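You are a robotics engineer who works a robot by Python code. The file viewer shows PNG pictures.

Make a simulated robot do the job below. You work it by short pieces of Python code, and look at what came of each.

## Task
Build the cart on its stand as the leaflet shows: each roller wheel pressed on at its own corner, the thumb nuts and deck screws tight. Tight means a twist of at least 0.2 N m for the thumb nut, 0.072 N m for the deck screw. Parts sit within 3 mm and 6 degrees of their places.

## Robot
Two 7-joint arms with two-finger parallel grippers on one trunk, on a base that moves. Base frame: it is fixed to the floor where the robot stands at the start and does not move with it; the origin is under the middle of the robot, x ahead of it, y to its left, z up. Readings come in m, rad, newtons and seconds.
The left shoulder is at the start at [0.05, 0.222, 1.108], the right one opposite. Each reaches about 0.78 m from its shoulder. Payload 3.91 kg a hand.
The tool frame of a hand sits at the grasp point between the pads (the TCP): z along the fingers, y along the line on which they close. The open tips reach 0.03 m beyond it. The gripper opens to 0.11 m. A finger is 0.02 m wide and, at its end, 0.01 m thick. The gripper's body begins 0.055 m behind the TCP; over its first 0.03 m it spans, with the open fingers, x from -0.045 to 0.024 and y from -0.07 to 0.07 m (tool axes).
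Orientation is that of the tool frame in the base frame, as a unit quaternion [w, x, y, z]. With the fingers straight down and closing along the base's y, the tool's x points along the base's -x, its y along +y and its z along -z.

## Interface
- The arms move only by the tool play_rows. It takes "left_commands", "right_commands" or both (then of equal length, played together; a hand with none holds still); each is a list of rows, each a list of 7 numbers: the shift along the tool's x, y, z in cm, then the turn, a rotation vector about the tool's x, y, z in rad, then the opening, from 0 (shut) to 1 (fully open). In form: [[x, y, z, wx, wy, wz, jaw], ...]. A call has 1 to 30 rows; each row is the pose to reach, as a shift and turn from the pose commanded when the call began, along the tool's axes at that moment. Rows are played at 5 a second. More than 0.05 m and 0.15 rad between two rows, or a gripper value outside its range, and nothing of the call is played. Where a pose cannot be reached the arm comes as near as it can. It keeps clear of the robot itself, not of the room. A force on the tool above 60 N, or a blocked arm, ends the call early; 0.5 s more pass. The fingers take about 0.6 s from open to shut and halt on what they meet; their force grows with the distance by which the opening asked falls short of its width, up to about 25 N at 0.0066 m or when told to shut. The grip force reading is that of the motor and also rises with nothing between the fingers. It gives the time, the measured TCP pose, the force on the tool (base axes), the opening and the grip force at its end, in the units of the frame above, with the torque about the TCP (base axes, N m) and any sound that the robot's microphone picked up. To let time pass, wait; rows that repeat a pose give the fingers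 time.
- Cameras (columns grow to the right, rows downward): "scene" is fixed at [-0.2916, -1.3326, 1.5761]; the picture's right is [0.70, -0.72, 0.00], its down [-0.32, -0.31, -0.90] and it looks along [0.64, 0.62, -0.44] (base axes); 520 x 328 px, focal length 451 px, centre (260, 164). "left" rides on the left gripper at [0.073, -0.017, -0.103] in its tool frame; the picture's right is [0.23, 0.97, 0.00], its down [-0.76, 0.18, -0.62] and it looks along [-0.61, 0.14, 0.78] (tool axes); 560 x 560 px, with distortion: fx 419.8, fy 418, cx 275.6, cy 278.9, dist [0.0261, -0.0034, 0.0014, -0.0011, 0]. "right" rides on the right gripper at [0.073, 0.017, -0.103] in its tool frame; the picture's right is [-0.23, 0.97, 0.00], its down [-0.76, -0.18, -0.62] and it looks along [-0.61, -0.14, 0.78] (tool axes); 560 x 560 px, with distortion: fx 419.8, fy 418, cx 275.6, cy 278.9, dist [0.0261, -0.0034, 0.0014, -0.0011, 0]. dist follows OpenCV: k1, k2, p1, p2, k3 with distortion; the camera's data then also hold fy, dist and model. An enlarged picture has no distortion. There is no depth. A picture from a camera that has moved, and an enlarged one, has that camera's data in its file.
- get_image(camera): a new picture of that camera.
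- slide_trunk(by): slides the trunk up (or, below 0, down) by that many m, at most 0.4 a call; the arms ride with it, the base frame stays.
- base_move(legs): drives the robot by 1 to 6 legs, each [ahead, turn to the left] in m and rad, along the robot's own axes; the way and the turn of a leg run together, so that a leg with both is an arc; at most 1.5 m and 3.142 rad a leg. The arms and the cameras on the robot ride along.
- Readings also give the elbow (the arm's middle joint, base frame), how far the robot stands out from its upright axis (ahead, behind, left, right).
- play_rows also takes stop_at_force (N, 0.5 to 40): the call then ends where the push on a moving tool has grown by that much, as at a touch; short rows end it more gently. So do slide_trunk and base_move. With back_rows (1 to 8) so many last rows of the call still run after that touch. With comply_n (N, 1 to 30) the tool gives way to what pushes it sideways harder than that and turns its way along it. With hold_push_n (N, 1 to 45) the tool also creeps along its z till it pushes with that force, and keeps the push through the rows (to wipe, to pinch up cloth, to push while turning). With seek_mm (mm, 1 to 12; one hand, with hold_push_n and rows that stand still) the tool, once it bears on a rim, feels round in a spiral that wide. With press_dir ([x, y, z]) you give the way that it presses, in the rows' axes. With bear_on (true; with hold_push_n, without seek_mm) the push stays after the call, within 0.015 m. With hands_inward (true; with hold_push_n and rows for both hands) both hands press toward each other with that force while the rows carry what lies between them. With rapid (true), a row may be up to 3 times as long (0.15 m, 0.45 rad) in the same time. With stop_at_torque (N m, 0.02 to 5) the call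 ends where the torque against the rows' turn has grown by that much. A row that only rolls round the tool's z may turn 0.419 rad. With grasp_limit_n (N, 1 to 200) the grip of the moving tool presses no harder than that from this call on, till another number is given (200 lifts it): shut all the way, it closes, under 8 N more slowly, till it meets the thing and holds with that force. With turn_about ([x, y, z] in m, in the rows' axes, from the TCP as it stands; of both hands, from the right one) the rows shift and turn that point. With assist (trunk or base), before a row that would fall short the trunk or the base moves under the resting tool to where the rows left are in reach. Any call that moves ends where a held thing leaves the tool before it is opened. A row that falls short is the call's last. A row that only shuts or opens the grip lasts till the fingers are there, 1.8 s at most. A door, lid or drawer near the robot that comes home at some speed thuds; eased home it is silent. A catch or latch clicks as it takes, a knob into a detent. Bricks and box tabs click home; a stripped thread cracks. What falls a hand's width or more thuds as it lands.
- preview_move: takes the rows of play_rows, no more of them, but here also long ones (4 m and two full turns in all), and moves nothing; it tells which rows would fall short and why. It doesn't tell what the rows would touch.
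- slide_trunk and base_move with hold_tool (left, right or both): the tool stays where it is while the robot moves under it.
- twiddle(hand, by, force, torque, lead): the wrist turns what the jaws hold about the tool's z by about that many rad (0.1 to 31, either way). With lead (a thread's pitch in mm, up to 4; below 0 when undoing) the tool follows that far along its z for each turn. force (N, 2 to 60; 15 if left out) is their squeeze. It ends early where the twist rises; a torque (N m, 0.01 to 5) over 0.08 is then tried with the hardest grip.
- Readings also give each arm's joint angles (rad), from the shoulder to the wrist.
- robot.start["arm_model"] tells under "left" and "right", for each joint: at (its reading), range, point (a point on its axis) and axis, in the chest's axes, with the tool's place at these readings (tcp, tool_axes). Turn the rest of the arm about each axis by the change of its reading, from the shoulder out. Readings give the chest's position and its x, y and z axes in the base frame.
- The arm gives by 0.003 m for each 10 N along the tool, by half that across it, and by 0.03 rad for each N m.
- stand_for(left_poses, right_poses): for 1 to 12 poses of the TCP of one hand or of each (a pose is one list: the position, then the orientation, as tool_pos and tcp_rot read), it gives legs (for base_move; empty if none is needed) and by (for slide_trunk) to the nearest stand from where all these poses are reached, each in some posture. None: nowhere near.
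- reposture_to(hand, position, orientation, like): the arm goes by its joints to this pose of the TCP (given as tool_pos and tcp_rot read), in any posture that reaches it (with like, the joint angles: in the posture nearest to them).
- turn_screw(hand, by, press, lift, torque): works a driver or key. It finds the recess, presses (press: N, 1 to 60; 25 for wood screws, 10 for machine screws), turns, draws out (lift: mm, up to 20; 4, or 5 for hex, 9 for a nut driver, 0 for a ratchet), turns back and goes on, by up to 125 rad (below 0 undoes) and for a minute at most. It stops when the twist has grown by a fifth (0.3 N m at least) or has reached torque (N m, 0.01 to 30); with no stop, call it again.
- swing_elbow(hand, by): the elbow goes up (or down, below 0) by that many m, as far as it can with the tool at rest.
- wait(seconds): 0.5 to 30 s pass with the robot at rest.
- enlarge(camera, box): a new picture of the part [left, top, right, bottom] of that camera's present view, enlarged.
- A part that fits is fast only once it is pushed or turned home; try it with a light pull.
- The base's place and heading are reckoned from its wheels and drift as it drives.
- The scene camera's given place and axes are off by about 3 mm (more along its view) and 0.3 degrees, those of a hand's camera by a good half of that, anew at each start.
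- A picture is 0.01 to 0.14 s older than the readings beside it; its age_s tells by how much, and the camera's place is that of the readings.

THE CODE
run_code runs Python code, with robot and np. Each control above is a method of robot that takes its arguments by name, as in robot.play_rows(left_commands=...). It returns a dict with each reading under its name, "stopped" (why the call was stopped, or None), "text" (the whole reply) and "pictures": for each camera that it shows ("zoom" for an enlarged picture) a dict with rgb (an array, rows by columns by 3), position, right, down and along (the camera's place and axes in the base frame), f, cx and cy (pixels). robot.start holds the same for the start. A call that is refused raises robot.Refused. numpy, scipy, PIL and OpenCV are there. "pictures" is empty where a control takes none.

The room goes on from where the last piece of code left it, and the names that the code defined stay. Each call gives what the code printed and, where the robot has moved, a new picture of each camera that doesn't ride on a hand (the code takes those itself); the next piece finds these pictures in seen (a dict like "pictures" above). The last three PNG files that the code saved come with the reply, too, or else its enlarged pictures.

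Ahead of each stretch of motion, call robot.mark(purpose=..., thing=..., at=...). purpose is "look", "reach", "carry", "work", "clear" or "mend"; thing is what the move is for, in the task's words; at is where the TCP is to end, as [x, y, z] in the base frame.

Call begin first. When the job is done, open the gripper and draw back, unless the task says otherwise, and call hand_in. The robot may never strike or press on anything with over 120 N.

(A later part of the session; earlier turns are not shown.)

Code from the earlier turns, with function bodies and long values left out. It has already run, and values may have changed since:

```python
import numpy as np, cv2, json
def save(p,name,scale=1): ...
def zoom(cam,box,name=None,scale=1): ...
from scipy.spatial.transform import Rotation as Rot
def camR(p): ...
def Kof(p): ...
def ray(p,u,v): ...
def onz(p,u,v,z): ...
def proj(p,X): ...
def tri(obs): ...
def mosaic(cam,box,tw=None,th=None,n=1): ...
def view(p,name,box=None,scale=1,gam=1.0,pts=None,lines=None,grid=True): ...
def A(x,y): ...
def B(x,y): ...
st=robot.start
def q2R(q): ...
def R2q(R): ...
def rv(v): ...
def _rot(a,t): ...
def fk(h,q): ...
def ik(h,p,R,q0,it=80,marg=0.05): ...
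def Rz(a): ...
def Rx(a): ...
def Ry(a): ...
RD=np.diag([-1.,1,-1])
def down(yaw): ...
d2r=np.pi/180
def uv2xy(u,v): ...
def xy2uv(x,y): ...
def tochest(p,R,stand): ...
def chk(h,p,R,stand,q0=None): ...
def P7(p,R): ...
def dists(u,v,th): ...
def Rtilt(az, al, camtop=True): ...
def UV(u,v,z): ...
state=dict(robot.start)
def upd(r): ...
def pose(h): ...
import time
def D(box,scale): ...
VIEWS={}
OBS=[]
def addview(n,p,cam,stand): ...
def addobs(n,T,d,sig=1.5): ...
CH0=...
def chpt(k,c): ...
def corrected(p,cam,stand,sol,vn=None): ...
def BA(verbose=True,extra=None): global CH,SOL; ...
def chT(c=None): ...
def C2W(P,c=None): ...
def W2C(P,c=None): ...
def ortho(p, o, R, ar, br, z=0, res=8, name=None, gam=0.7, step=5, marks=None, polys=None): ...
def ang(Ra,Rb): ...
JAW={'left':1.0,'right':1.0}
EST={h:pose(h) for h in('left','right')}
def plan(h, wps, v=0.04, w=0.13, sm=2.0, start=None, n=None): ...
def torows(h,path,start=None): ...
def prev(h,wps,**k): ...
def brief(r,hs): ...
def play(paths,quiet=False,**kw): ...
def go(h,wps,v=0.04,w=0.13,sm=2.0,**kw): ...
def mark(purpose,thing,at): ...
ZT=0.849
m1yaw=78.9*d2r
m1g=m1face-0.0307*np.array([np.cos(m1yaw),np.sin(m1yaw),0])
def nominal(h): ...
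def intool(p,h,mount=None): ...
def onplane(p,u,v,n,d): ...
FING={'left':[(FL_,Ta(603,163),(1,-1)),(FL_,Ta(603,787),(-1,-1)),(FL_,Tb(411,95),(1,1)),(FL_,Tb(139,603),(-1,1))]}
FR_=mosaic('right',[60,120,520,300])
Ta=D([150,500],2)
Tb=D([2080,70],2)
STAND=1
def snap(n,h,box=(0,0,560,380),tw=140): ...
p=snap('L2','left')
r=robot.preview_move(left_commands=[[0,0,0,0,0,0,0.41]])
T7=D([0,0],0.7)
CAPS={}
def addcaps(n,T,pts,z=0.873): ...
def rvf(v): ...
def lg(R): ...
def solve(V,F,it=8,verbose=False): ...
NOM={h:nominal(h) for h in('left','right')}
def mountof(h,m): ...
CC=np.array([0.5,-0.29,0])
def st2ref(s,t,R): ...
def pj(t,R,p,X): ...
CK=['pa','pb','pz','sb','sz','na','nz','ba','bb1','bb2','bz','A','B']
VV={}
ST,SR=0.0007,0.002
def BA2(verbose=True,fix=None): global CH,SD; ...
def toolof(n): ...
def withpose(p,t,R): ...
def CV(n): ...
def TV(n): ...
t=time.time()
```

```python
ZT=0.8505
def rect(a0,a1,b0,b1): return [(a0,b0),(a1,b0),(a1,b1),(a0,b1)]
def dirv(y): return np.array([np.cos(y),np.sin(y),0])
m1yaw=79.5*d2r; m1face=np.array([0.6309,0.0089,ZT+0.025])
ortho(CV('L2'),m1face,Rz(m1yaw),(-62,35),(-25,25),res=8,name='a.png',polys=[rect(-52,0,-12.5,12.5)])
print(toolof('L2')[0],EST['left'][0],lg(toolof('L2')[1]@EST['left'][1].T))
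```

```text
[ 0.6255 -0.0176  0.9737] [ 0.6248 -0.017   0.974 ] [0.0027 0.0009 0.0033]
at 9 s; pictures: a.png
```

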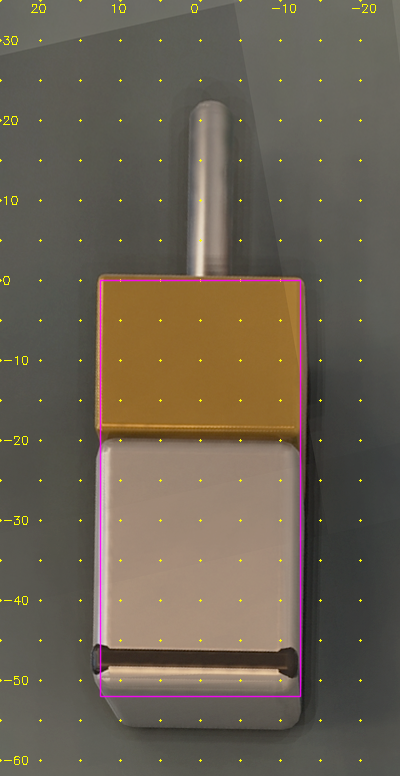

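```python
def sync(n): h=VIEWS[n]['cam']; EST[h]=st2ref(VV.get('S%s'%VIEWS[n]['stand'],np.zeros(3)),*toolof(n))
def shut(path,j=0.0): return path+[(path[-1][0],path[-1][1],j)]
sync('L2')
g=m1face-0.030*dirv(m1yaw); g[2]=ZT+0.044
mark('reach','motor',g)
r=play({'left':shut(plan('left',[(g+[0,0,0.04],down(m1yaw),0.04),(g,None,None,0.025)]))})
```

```text
left err mm [-1.2 -0.7  0.3] mrad [-0.3 -2.8 -2.2]
t=10.9 left pos [0.6242, -0.0213, 0.8948] gap 0.0001 grip 19.8 F [-0.8, -0.5, 0.1] T [-0.02, -0.04, -0.03] q [1.96, 1.18, -2.11, 2.17, -1.55, 1.35, -0.5]
  >> left joints allow a turn about the tool's z of: [2.443, -3.491]
at 11 s; pictures: scene
```

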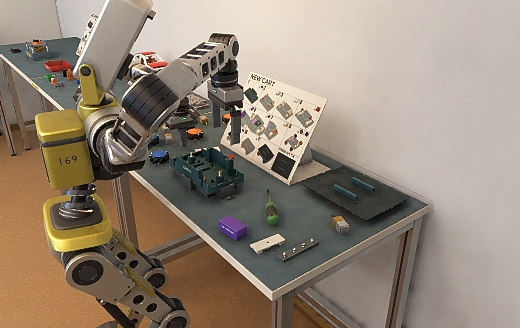

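```python
p=snap('L3','left'); view(p,'a.png',gam=0.75,scale=0.6)
z=zoom('scene',[160,100,246,154],'b.png',2)
```

```text
L3 mount [  72.1  -17.2 -103. ] [0.4 0.3 0. ]
at 11 s; pictures: a.png, b.png
```

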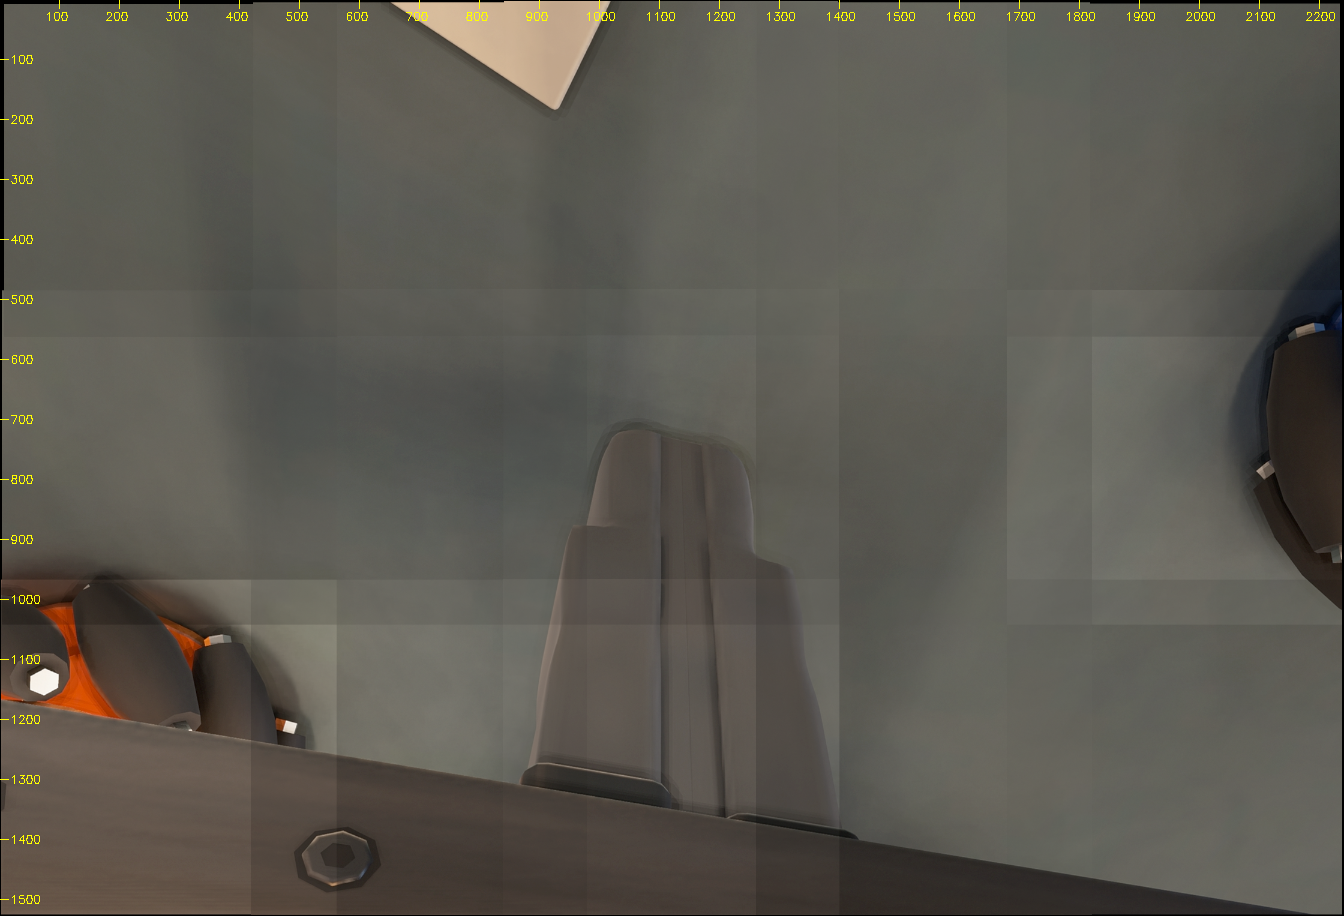

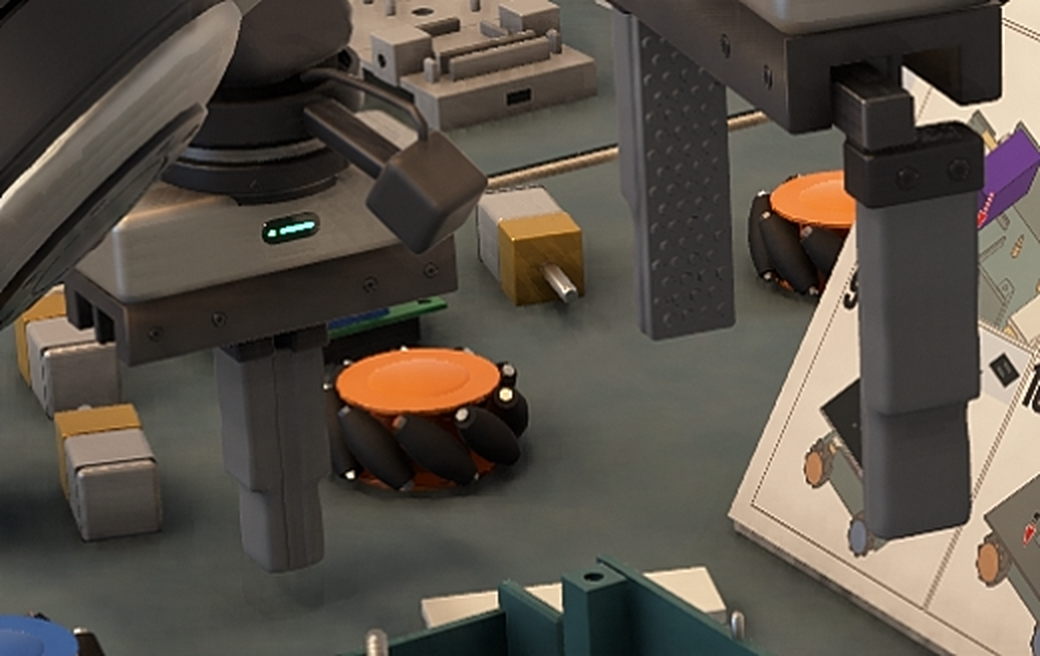

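```python
def SV(p): m=VV['scene']; return withpose(p,np.array(p['position'])+camR(p)@m[:3],camR(p)@rvf(m[3:]))
def boxlines(o,R,xr,yr,zr):
    c=lambda x,y,z:o+R@np.array([x,y,z]); L=[]
    for z in zr: L.append([c(xr[0],yr[0],z),c(xr[1],yr[0],z),c(xr[1],yr[1],z),c(xr[0],yr[1],z),c(xr[0],yr[0],z)])
    for x in xr:
        for y in yr: L.append([c(x,y,zr[0]),c(x,y,zr[1])])
    return L
z=SV(zoom('scene',[150,112,236,166]))
t,R=toolof('L3')
view(z,'a.png',[40,60,330,300],4,gam=0.7,lines=boxlines(t,R,(-.01,.01),(-.01,.01),(0,.03))+boxlines(m1face,Rz(m1yaw),(-.051,0),(-.0127,.0127),(-.025,0)))
print(r['text'])
```

```text
time: 10.9
left_tool_pos: [0.6242, -0.0213, 0.8948]
left_tcp_rot: [0.001, -0.639, 0.77, -0.001]
left_ft_force: [-0.8, -0.5, 0.1]
left_torque: [-0.02, -0.04, -0.03]
left_finger_gap: 0.0001
left_finger_force: 19.8
left_joint angles: [1.962, 1.18, -2.107, 2.171, -1.548, 1.346, -0.501]
left_elbow: [0.5175, 0.2409, 1.1477]
right_tool_pos: [0.4088, -0.5247, 1.1554]
right_tcp_rot: [-0.001, 0.152, 0.988, 0.001]
right_ft_force: [-0.1, -0.6, 0.1]
right_torque: [-0.01, -0.01, 0.01]
right_finger_gap: 0.1102
right_finger_force: 0.0
right_joint angles: [-0.051, 2.241, 0.609, 2.011, -0.738, 1.674, -2.423]
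right_elbow: [0.1436, -0.6273, 1.3013]
left joints allow a turn about the tool's z of: [2.443, -3.491]
trunk travel left (down, up): [-0.35, 0.132]
robot x, y, heading: [0.2034, -0.1812, -0.303]
stands out: [0.412, 0.293, 0.559, 0.523]
chest position: [0.2042, -0.1755, 1.1092]
chest axes: [[0.9535, -0.3012, 0.0], [0.3012, 0.9535, 0.0], [0.0, 0.0, 1.0]]
at 11 s; pictures: a.png
```

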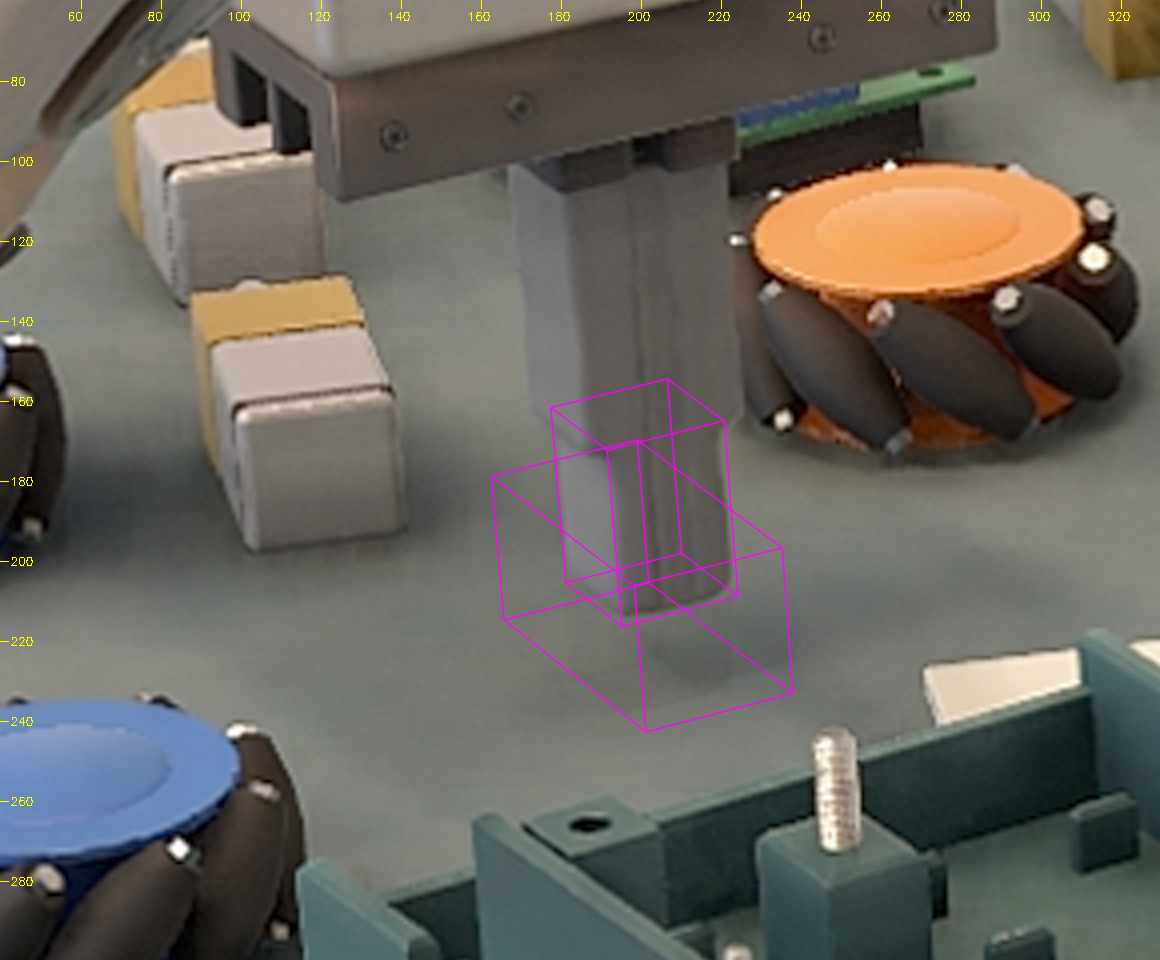

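```python
T4=D([40,60],4)
c=[onz(z,*T4(x,y),ZT+0.025) for x,y in [(192,295),(348,277),(210,343),(365,324)]]; print(np.array(c))
cb=[onz(z,*T4(x,y),ZT) for x,y in [(250,551),(407,529)]]; print(np.array(cb))
m1face=(c[0]+c[1])/2; d=m1face-(cb[0]+cb[1])/2; m1yaw=np.arctan2(d[1],d[0]); print(m1face,m1yaw/d2r,np.linalg.norm(d[:2]))
S1=SV(mosaic('scene',[110,100,260,200])); view(S1,'a.png',gam=0.8,scale=1.3)
q=CV('L0')
for k,(x,y) in dict(m2a=(1155,872),m2b=(1113,920),m2c=(1202,903),m2d=(1157,947)).items(): print(k,onz(q,x,y,ZT+0.025))
for k,(x,y) in dict(b1=(477,237),b2=(1025,574),o1=(706,931)).items(): print(k,onz(q,x,y,ZT+0.028))
```

```text
[[0.6273 0.1063 0.8755]
 [0.6499 0.0946 0.8755]
 [0.6178 0.0874 0.8755]
 [0.6403 0.0762 0.8755]]
[[0.6053 0.0619 0.8505]
 [0.6284 0.0513 0.8505]]
[0.6386 0.1004 0.8755] 63.54505803894209 0.048966313033880035
m2a [0.6648 0.1801 0.8755]
m2b [0.6887 0.1718 0.8755]
m2c [0.6741 0.199  0.8755]
m2d [0.697  0.1895 0.8755]
b1 [ 0.5024 -0.0408  0.8785]
b2 [0.5637 0.1141 0.8785]
o1 [0.7242 0.0384 0.8785]
at 11 s; pictures: a.png
```

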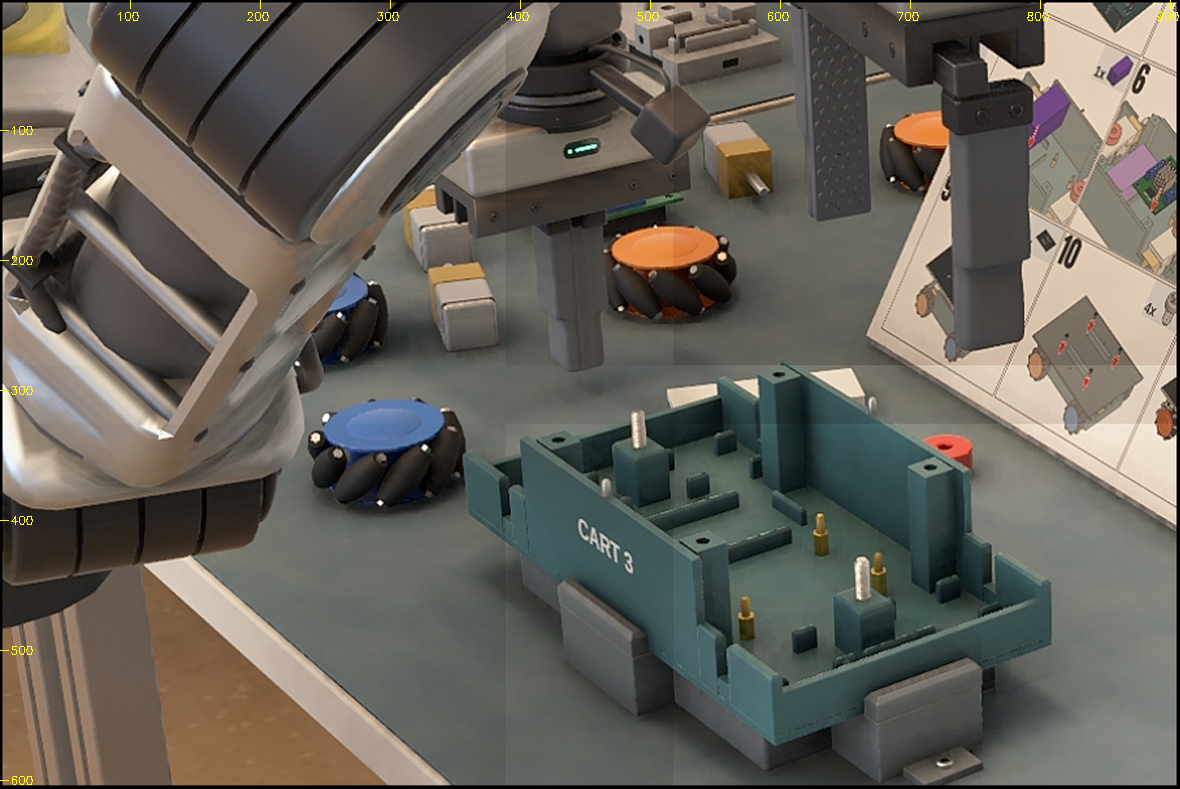

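```python
sync('L3')
g=m1face-0.030*dirv(m1yaw); g[2]=ZT+0.044
mark('mend','motor',g)
r=go('left',[(EST['left'][0]+[0,0.01,0.05],None,0.02),(g+[0,0,0.045],down(m1yaw),0.04)],v=0.03)
p=snap('L4','left'); view(p,'a.png',gam=0.75,scale=0.5)
ortho(CV('L4'),m1face,Rz(m1yaw),(-62,35),(-30,30),res=8,name='b.png',polys=[rect(-51.5,0,-12.7,12.7)]);
```

```text
left err mm [-0.5 -0.1  0.5] mrad [-6.6  3.  -3.5]
t=13.0 left pos [0.6248, 0.0735, 0.94] gap 0.04 grip 0.1 F [0.2, -0.7, -0.2] T [0.02, 0.02, 0.0] q [2.07, 1.53, -2.0, 2.16, -1.51, 1.61, -1.11]
  >> left joints allow a turn about the tool's z of: [1.745, -4.014]
L4 mount [  72.4  -18.  -104.3] [ 1.7 -0.8 -0.9]
at 13 s; pictures: scene, a.png, b.png
```

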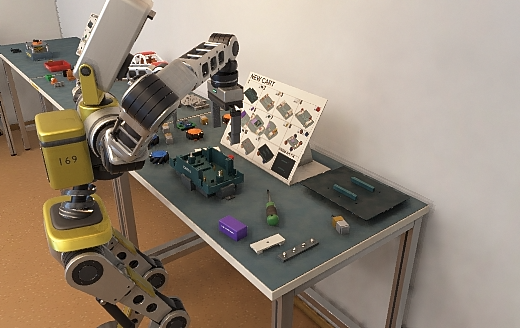

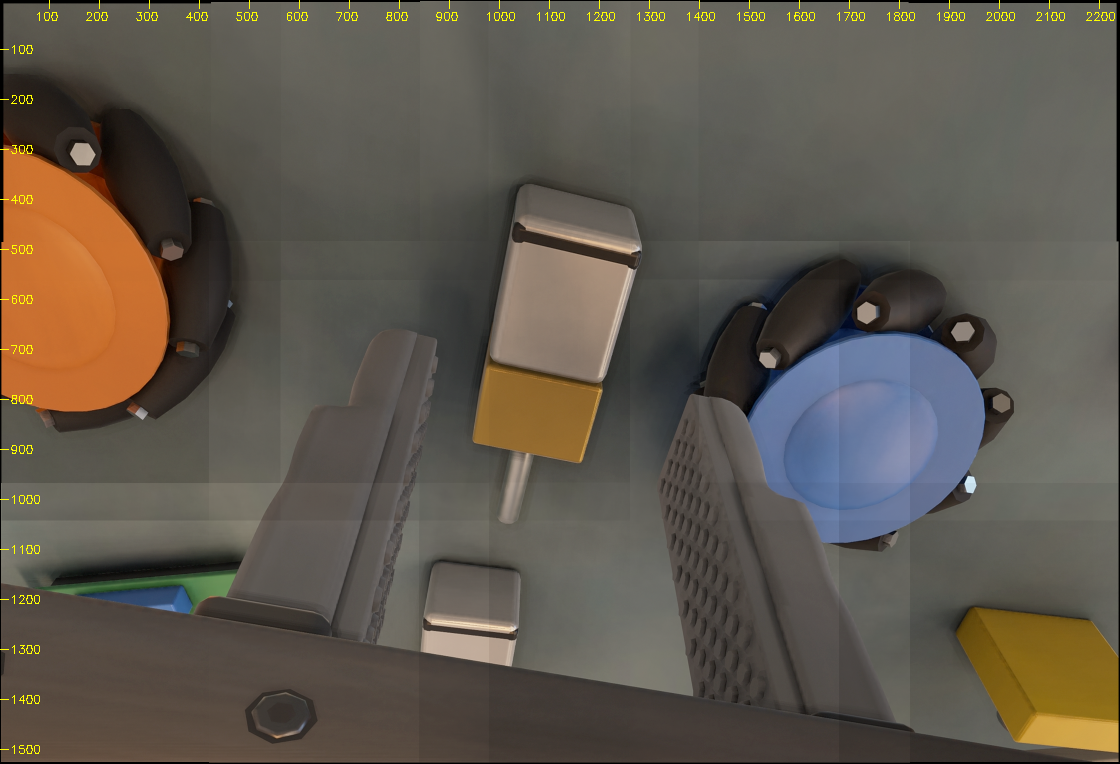

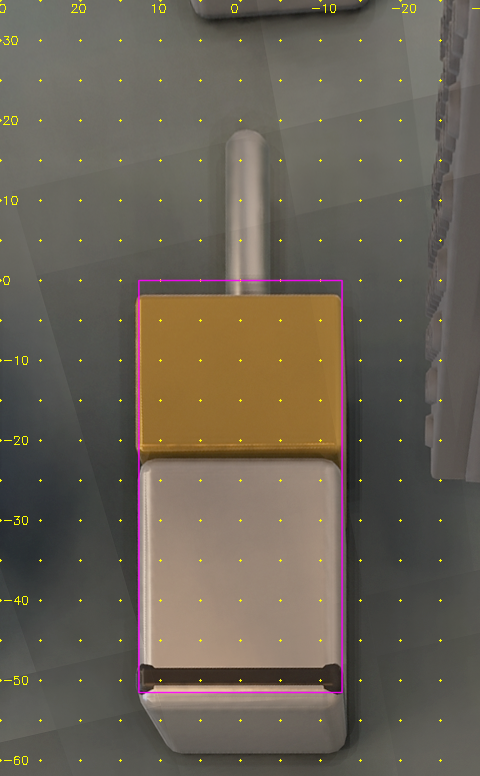

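```python
def addcaps(n,T,pts,z=0.874):
    q=CV(n)
    for xy in pts:
        uv=T(*xy) if T else xy; X=onz(q,*uv,z); k=[k for k in CAPS if np.linalg.norm(VV.get('P'+k,CAPS[k])-X)<0.007]
        if k: k=k[0]
        else: k='cap%d'%len(CAPS); CAPS[k]=X
        OBS.append((n,k,np.array(uv,float),2.5))
addcaps('L4',D([0,0],0.5),[(82,154),(172,250),(187,349),(768,358),(867,313),(963,331),(1001,403),(970,485)])
addcaps('L3',D([0,0],0.6),[(44,682)])
BA2(1)
sync('L4'); print(EST['left'][0])
q=CV('L4'); T5=D([0,0],0.5); c=[onz(q,*T5(*xy),ZT+0.025) for xy in [(473,441),(582,462)]]; m1face=(c[0]+c[1])/2; print(c,m1face)
g=m1face-0.030*dirv(m1yaw); g[2]=ZT+0.044
mark('reach','motor',g)
r=go('left',[(g,down(m1yaw),None,0.025)])
p=robot.get_image(camera='left')['pictures']['left']; save(p,'a.png')
```

```text
cost 94.9 factors 158
scene [ 4.24 -0.88 12.09 -4.31 -9.32 -7.85] +- [2.  2.4 3.4 1.5 1.2 1.5]
ch [ 526.72 -274.69  878.25 -127.24] +- [0.4 0.4 1.  1.6]
dims [ 53.81  58.03  57.39  87.92  44.62  63.9   64.59  31.84  -5.96 -49.88  21.54  65.62 124.65] +- [0.2 0.2 0.3 0.2 0.4 0.2 0.4 0.2 0.2 0.2 0.3 0.3 0.3]
fing [ 9.66 55.48 29.94] +- [0.1 0.2 0.3]
Mleft [-1.43 -0.02  0.42  1.54 -1.64 -0.35] +- [0.4 0.3 0.6 1.8 1.7 1.2]
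Gleft [-0.61 -0.12 -0.41  0.8  -0.49 -0.33] +- [0.4 0.4 0.4 1.1 1.1 1. ]
Mright [-2.22  0.1   1.17 -1.16 -0.67  5.06] +- [0.4 0.4 0.6 2.1 2.  1.2]
Gright [-0.29  0.1   0.52 -0.24 -0.16  0.44] +- [0.5 0.5 0.5 1.4 1.4 1.3]
S0 [ 2.48 12.28 12.02] +- [0.9 0.7 1.6]
S1 [-0.  0. -0.] +- [0. 0. 0.]
[0.6251 0.0733 0.9405]
[array([0.6487, 0.0937, 0.8755]), array([0.6257, 0.105 , 0.8755])] [0.6372 0.0993 0.8755]
left err mm [-0.2  0.4  0.1] mrad [-1.7 -1.1  3.7]
t=14.2 left pos [0.6236, 0.0729, 0.8946] gap 0.04 grip 0.0 F [-0.4, -0.5, 0.8] T [0.0, 0.0, 0.03] q [1.96, 1.53, -2.06, 2.17, -1.61, 1.48, -1.09]
  >> left joints allow a turn about the tool's z of: [1.92, -4.014]
at 14 s; pictures: scene, a.png
```

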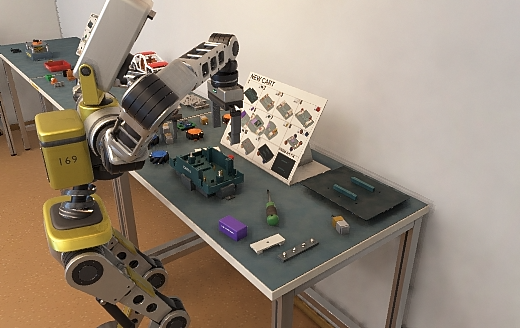

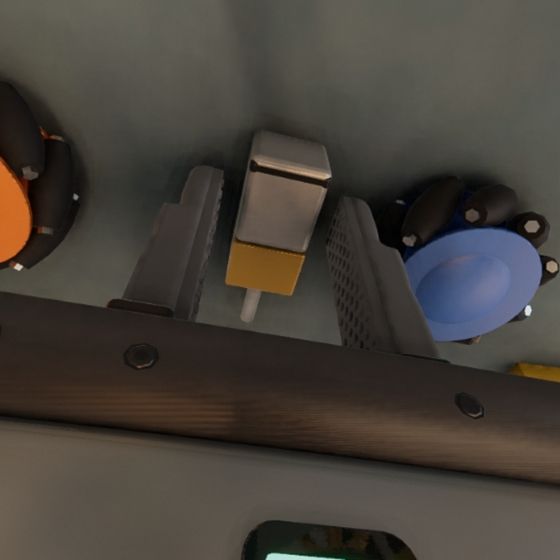

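```python
def grip(h,gap=0.0,**kw): return play({h:[(EST[h][0],EST[h][1],gap/0.11)]},**kw)
r=grip('left',0,grasp_limit_n=18)
p=snap('L5','left',(140,60,420,340),140)
TD=RD  # tool frame seen as a top view: a=-x_tool, b=+y_tool, z=-z_tool
ortho(TV('L5'),np.zeros(3),TD,(-30,60),(-30,30),z=-19,res=8,name='a.png',polys=[rect(-21.5,30,-12.7,12.7)]);
```

```text
left err mm [-0.1  0.2 -0. ] mrad [3.4 2.1 5.4]
t=15.1 left pos [0.6237, 0.0727, 0.8945] gap 0.0255 grip 16.7 F [-0.5, 0.4, 0.5] T [-0.01, 0.02, 0.06] q [1.96, 1.52, -2.06, 2.16, -1.61, 1.48, -1.08]
  >> left joints allow a turn about the tool's z of: [1.92, -4.014]
L5 mount [  71.1  -16.9 -104.1] [ 1.4 -1.6 -0.4]
at 15 s; pictures: scene, a.png
```

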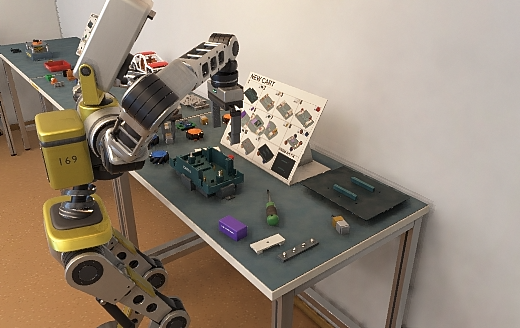

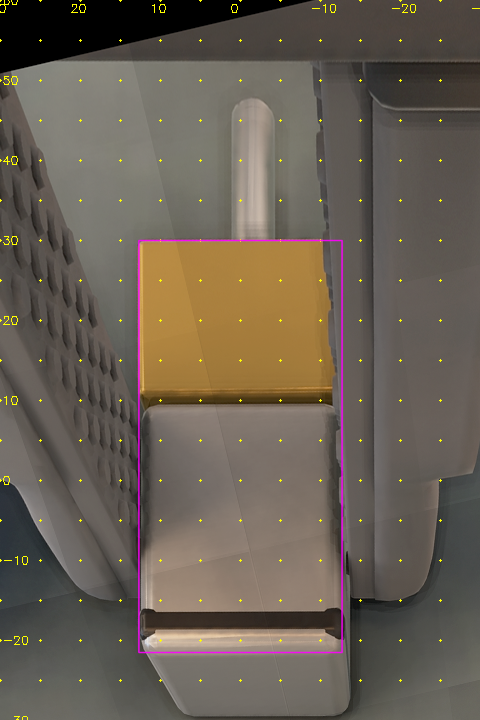

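```python
def Cm(a,b,z): return C2W(np.array([a,b,z])/1000)
def CD(extra=0): return down(CH['yaw']+extra)
p0=EST['left'][0]
wps=[(p0+[0,0,0.06],None,None,0.03),(np.r_[p0[:2]+[-0.02,-0.08],1.01],down(m1yaw-0.35)),(Cm(28,-70,130),CD()),(Cm(30.2,-88,120),CD()),(Cm(30.2,-88,86),CD(),None,0.02)]
prev('left',wps)
mark('carry','motor',Cm(30.2,-88,47))
r=go('left',wps)
p=snap('L6','left'); view(p,'a.png',gam=0.7,scale=0.75)
```

```text
18 rows: every row is in reach
left err mm [ 1.8 -1.2 -2.3] mrad [ 3.6 -6.2  3.2]
t=19.0 left pos [0.5473, -0.367, 0.962] gap 0.0255 grip 16.5 F [-1.1, -0.4, -1.3] T [-0.04, -0.01, 0.0] q [1.9, -0.0, -1.78, 1.52, -1.24, 1.39, -1.5]
  >> left joints allow a turn about the tool's z of: [1.396, -4.887]
L6 mount [  70.7  -15.5 -104.4] [ 1.4 -1.1 -1.2]
at 19 s; pictures: scene, a.png
```

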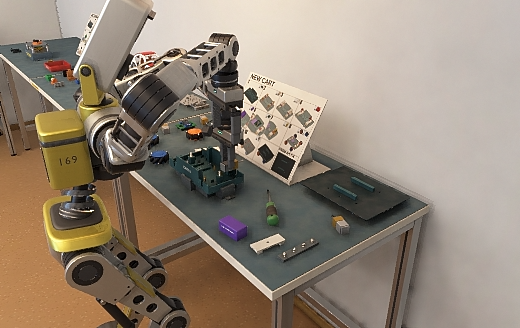

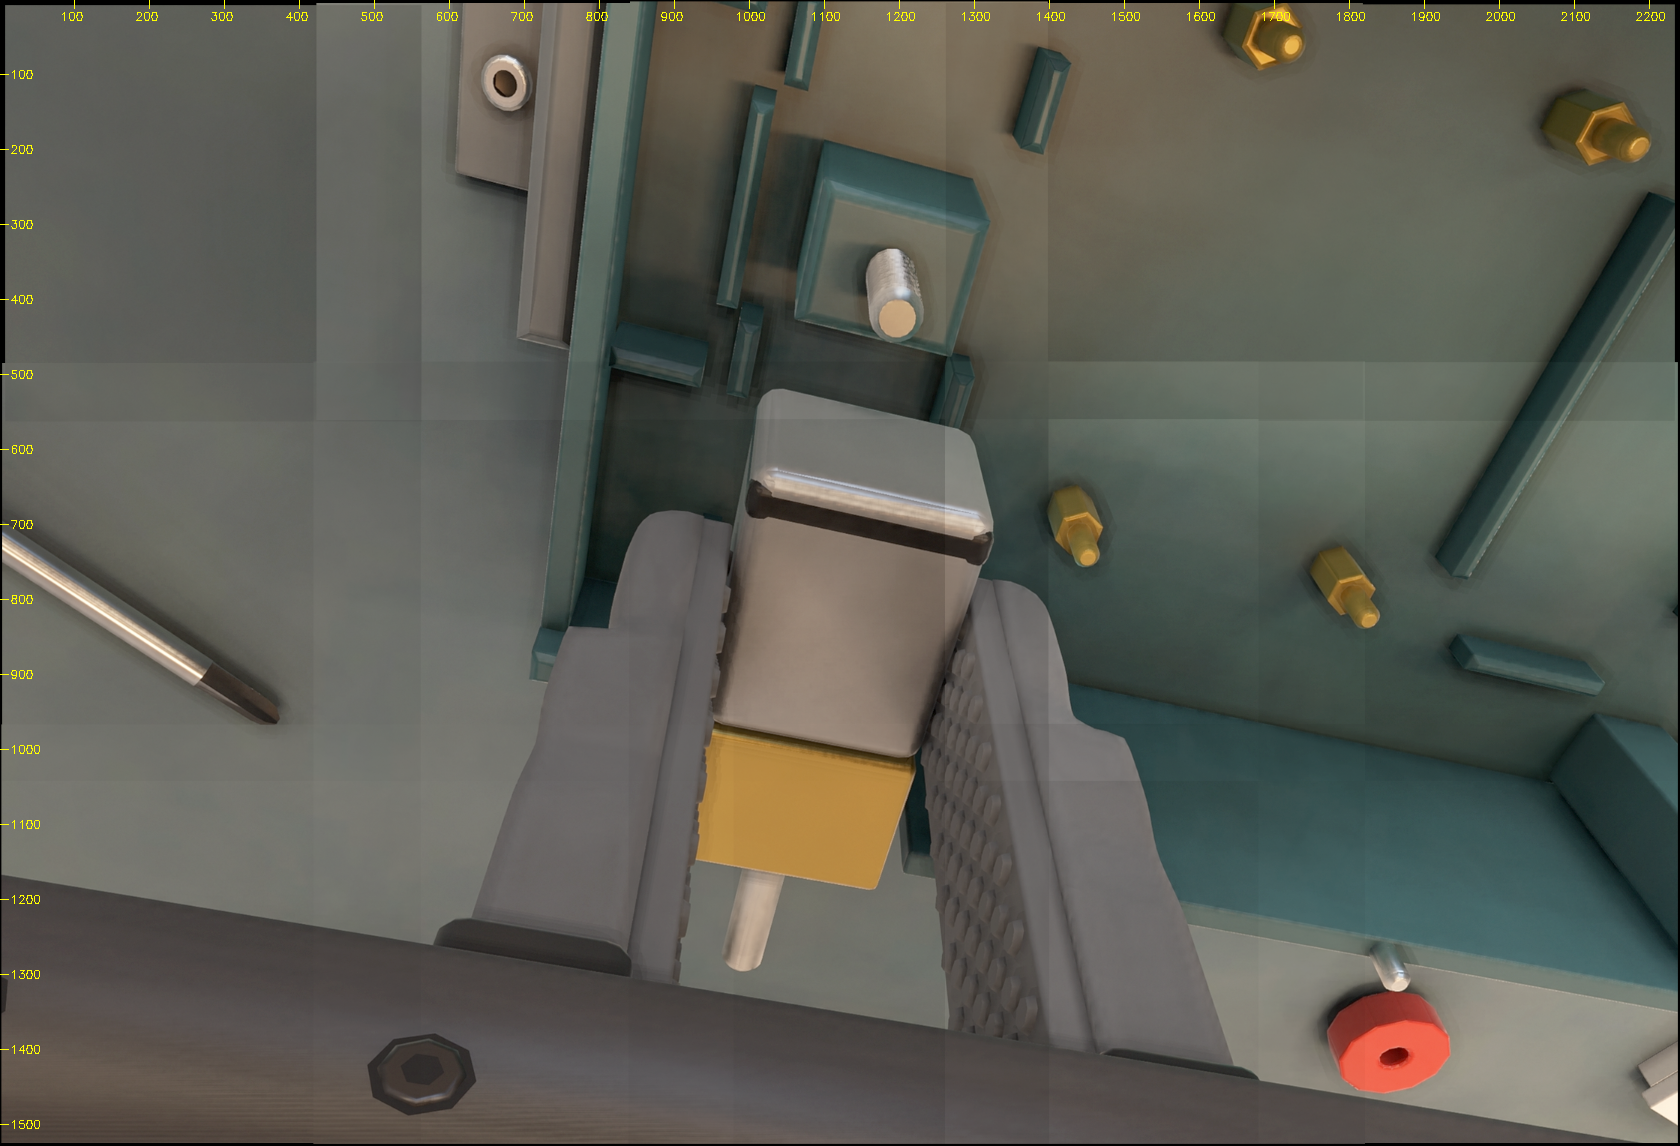

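```python
T75=D([0,0],0.75)
addobs('L6',T75,dict(studR=(897,318),brassNR=(1292,44),brassNL=(1638,147),brassFR=(1088,558),brassFL=(1369,619),pinF=(1399,983),nut2=(1393,1056),sscrR=(505,83),dtip=(279,718)),1.8)
BA2(1); sync('L6')
def inch(h):
    t,R=EST[h]; o,Q=chT(); print('tool in chassis',np.round(W2C(t)*1000,2),'rot deg',np.round(lg(Q.T@R@RD.T)/d2r,2))
inch('left')
ortho(CV('L6'),*chT(),(-30,40),(-130,-40),z=3,res=8,name='a.png')
ortho(TV('L6'),np.zeros(3),TD,(-30,60),(-30,30),z=-19,res=6,name='b.png',polys=[rect(-21.5,30,-12.7,12.7)]);
```

```text
cost 107.5 factors 169
scene [ 4.84 -0.09 10.23 -4.2  -9.37 -7.7 ] +- [1.8 2.1 2.9 1.4 1.2 1.4]
ch [ 526.81 -274.96  877.59 -127.13] +- [0.4 0.3 0.9 1.4]
dims [ 53.85  58.11  57.46  88.02  44.75  63.9   64.55  31.97  -5.99 -49.96  21.59  65.71 124.85] +- [0.2 0.1 0.3 0.2 0.3 0.2 0.3 0.1 0.2 0.2 0.3 0.2 0.3]
fing [ 9.66 55.49 29.93] +- [0.1 0.2 0.3]
Mleft [-1.31 -0.18  0.48  0.42 -0.91 -0.37] +- [0.4 0.3 0.6 1.5 1.5 1.1]
Gleft [-0.87  0.07 -0.53  0.85 -0.64 -0.42] +- [0.3 0.3 0.3 0.9 0.9 0.9]
Mright [-2.28  0.29  1.16 -1.08 -1.82  4.85] +- [0.4 0.3 0.6 1.9 1.8 1.2]
Gright [-0.25  0.16  0.51 -0.22 -0.25  0.41] +- [0.5 0.5 0.5 1.4 1.4 1.3]
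S0 [ 2.09 12.26 11.89] +- [0.8 0.7 1.5]
S1 [-0.  0. -0.] +- [0. 0. 0.]
tool in chassis [ 32.38 -87.79  84.93] rot deg [ 0.27 -0.33  0.2 ]
at 19 s; pictures: a.png, b.png
```

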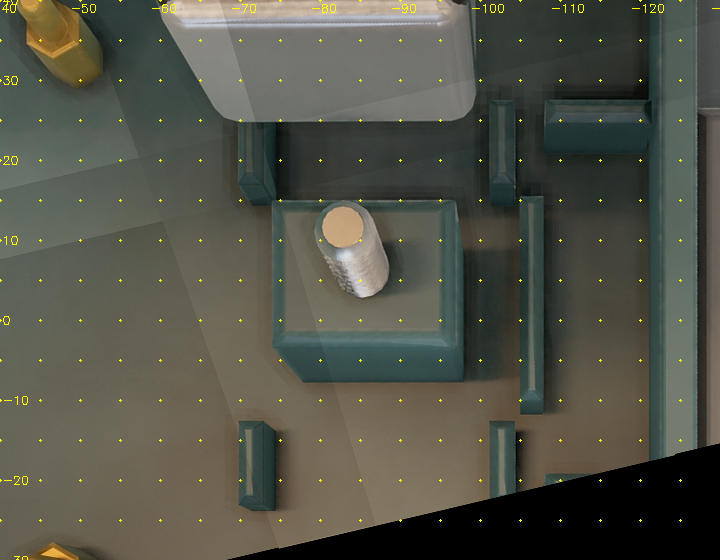

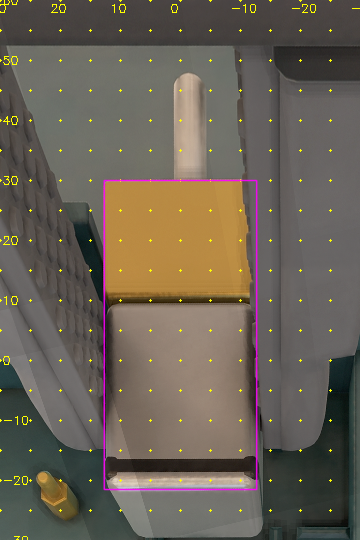

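```python
mark('carry','motor',Cm(30.3,-88,47))
r=go('left',[(Cm(30.3,-88,77),CD()),(Cm(30.3,-88,45),CD())],v=0.005,sm=1,stop_at_force=5)
inch('left')
p=snap('L7','left'); view(p,'a.png',[500,0,2240,1400],gam=0.7,scale=0.6)
```

```text
left err mm [-0.3  0.2  2.4] mrad [-2.1 -1.9  3. ]
STOPPED stopped in row 10 (left hand): the force on the tool changed by as much as was asked; the commanded pose now lies on the row's line, as far along as the tool got
t=21.6 left pos [0.5454, -0.3659, 0.925] gap 0.0255 grip 16.1 F [-0.2, -0.6, 0.8] T [0.02, -0.02, -0.01] q [1.83, -0.01, -1.83, 1.54, -1.29, 1.32, -1.48]
  >> left joints allow a turn about the tool's z of: [1.396, -4.887] | stopped in row 10 (left hand): the force on the tool changed by as much as was asked; the commanded pose now lies on the row's line, as far along as the tool got
tool in chassis [ 29.97 -87.85  47.41] rot deg [-0.11 -0.12  0.17]
L7 mount [  70.9  -16.3 -105. ] [ 3.2  0.1 -1.3]
at 22 s; pictures: scene, a.png
```

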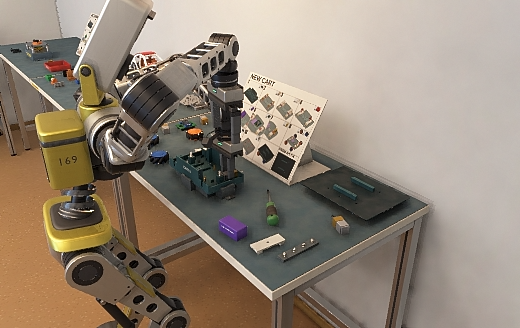

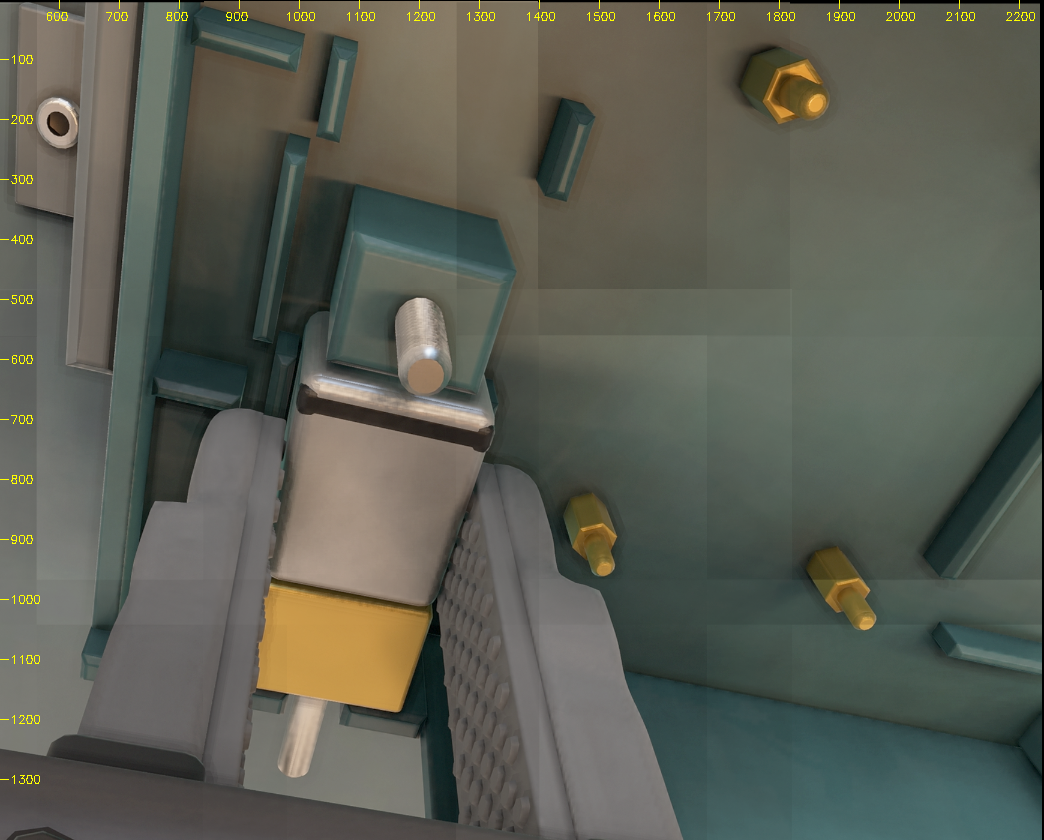

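```python
addobs('L7',D([500,0],0.6),dict(studR=(426,376),brassNR=(816,103),brassFR=(603,568),brassFL=(866,622),sscrR=(58,123)),2)
BA2(0); sync('L7'); inch('left')
m2face=np.array([0.6855,0.194,ZT+0.025]); m2yaw=66*d2r
g=m2face-0.030*dirv(m2yaw); g[2]=ZT+0.044
p0,R0_=EST['left']
mark('clear','motor',p0+[0,0,0.06])
path=[(p0,R0_,0.033/0.11)]; JAW['left']=0.033/0.11
play({'left':path+plan('left',[(p0+[0,0,0.07],None,None,0.035)],sm=1)},quiet=True)
wps=[(Cm(50,110,125),down(0.6),0.04),(g+[0,-0.02,0.07],down(m2yaw)),(g+[0,0,0.045],None,None,0.025)]
mark('reach','motor',g)
r=go('left',wps)
p=snap('L8','left'); view(p,'a.png',gam=0.75,scale=0.5)
ortho(CV('L8'),m2face,Rz(m2yaw),(-62,35),(-30,30),res=8,name='b.png',polys=[rect(-51.5,0,-12.7,12.7)]);
```

```text
tool in chassis [ 30.26 -87.55  48.57] rot deg [-0.08 -0.06  0.17]
left err mm [ 1.1 -0.2  2.7] mrad [ 3.9  4.9 -5.9]
t=27.1 left pos [0.6744, 0.1664, 0.9422] gap 0.0395 grip 0.0 F [0.6, -0.1, -0.5] T [0.02, 0.01, 0.0] q [2.04, 1.59, -1.96, 1.84, -1.56, 1.66, -1.44]
  >> left joints allow a turn about the tool's z of: [1.571, -4.363]
L8 mount [  71.5  -19.  -102. ] [ 0.6 -2.  -0.7]
at 27 s; pictures: scene, a.png, b.png
```

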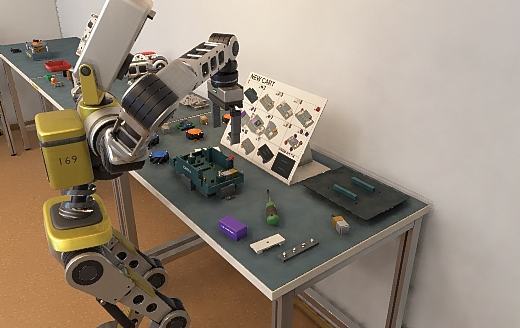

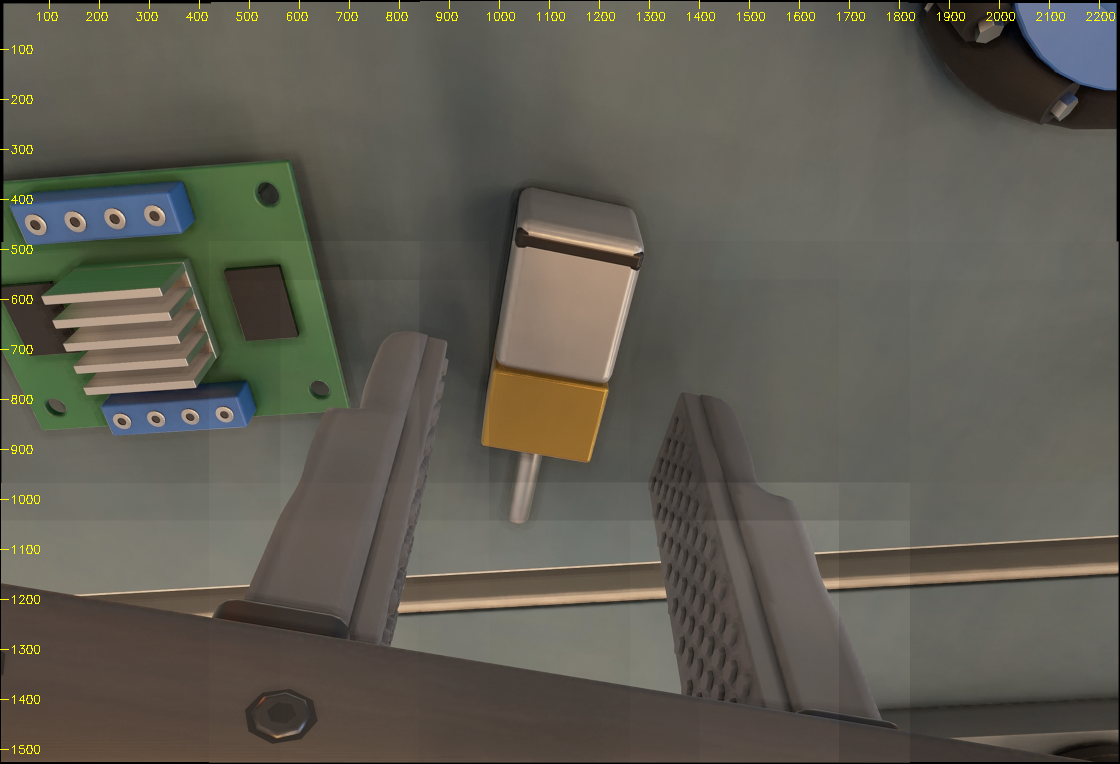

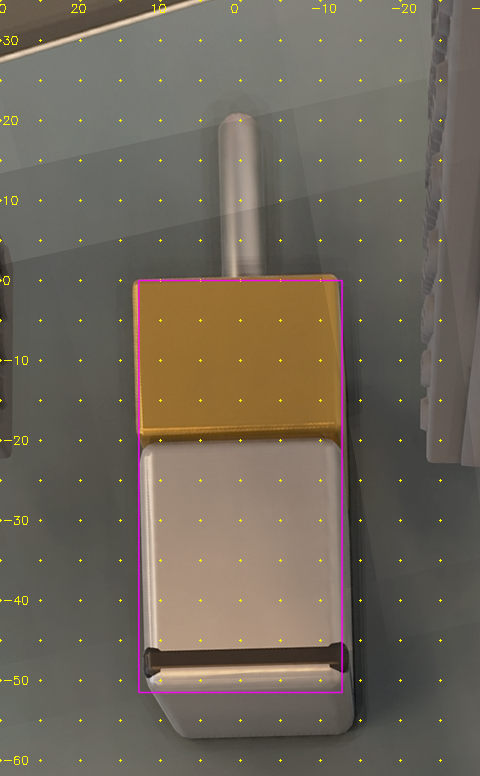

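```python
addobs('L8',D([0,0],0.5),dict(bh1=(267,194),bh2=(319,389)),2.5); addcaps('L8',D([0,0],0.5),[(1065,106),(989,30)])
BA2(0); sync('L8')
T5=D([0,0],0.5); q=CV('L8'); c=[onz(q,*T5(*xy),ZT+0.025) for xy in [(482,445),(590,461)]]; m2face=(c[0]+c[1])/2; m2yaw=67.8*d2r; print(m2face,np.linalg.norm(c[0]-c[1]))
print('board holes',[onz(q,*T5(*xy),ZT+0.0135) for xy in [(267,194),(319,389),(56,407)]],VV['Pbh1'],VV['Pbh2'])
def colour_at(h,Ptool):
    p=robot.get_image(camera=h)['pictures'][h]; q=withpose(p,*mountof(h,VV['M'+h])); u,v=proj(q,np.array(Ptool))[0].round().astype(int)
    return p['rgb'][v-3:v+4,u-3:u+4].reshape(-1,3).mean(0)
def pickmotor(h,face,yaw,sgn,name):
    # yaw: direction of shaft; sgn=+1: shaft along -x_tool
    g=face-0.030*dirv(yaw); g[2]=ZT+0.044
    mark('reach','motor',g)
    go(h,[(g,down(yaw if sgn>0 else yaw+np.pi),None,0.025)],quiet=True)
    c=colour_at(h,[-0.02*sgn,0,0.019]); print(c)
    if c[0]<1.8*c[2]: print('not there'); return False
    grip(h,0,grasp_limit_n=18)
    snap(name,h,(140,0,420,340),140)
    ortho(TV(name),np.zeros(3),TD,(-35,40),(-30,30),z=-19,res=6,name='b.png',polys=[rect(-21.5*sgn,30*sgn,-12.7,12.7)])
    return 0.023<state[h+'_finger_gap']<0.028
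ok=pickmotor('left',m2face,m2yaw,1,'L9')
if ok:
    p0=EST['left'][0]
    wps=[(p0+[0,0,0.06],None,None,0.03),(np.r_[p0[:2]+[-0.03,-0.08],1.0],down(m2yaw-0.35)),(Cm(30.3,105,122),CD()),(Cm(30.3,88,112),CD()),(Cm(30.3,88,86),CD(),None,0.02)]
    mark('carry','motor',Cm(30.3,88,47)); r=go('left',wps)
    p=snap('L10','left'); view(p,'a.png',gam=0.7,scale=0.7)
```

```text
[0.6849 0.1945 0.8755] 0.02540232403419745
board holes [array([0.7274, 0.1309, 0.864 ]), array([0.7329, 0.1742, 0.864 ]), array([0.7958, 0.1663, 0.864 ])] [0.7276 0.131  0.8634] [0.7332 0.1745 0.8633]
[138.0408  92.4694  33.0612]
left err mm [ 0.9 -0.3 -0.1] mrad [-0.  -0.   3.2]
t=29.4 left pos [0.6745, 0.1664, 0.8944] gap 0.0258 grip 14.7 F [0.6, 0.7, -0.4] T [0.01, 0.01, -0.01] q [1.95, 1.6, -2.02, 1.85, -1.6, 1.51, -1.4]
  >> left joints allow a turn about the tool's z of: [1.571, -4.363]
L9 mount [  70.3  -17.7 -104.4] [ 0.  -1.6  1.7]
left err mm [ 2.3 -0.   0.3] mrad [0.3 4.  6.5]
t=33.0 left pos [0.5702, -0.1915, 0.9636] gap 0.0258 grip 14.9 F [-0.8, -0.7, -1.9] T [0.0, 0.01, 0.02] q [1.93, 0.6, -1.8, 2.08, -1.32, 1.41, -1.54]
  >> left joints allow a turn about the tool's z of: [1.396, -4.887]
L10 mount [  72.7  -15.2 -103.4] [-2.9  0.2  0.2]
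at 33 s; pictures: scene, b.png, a.png
```

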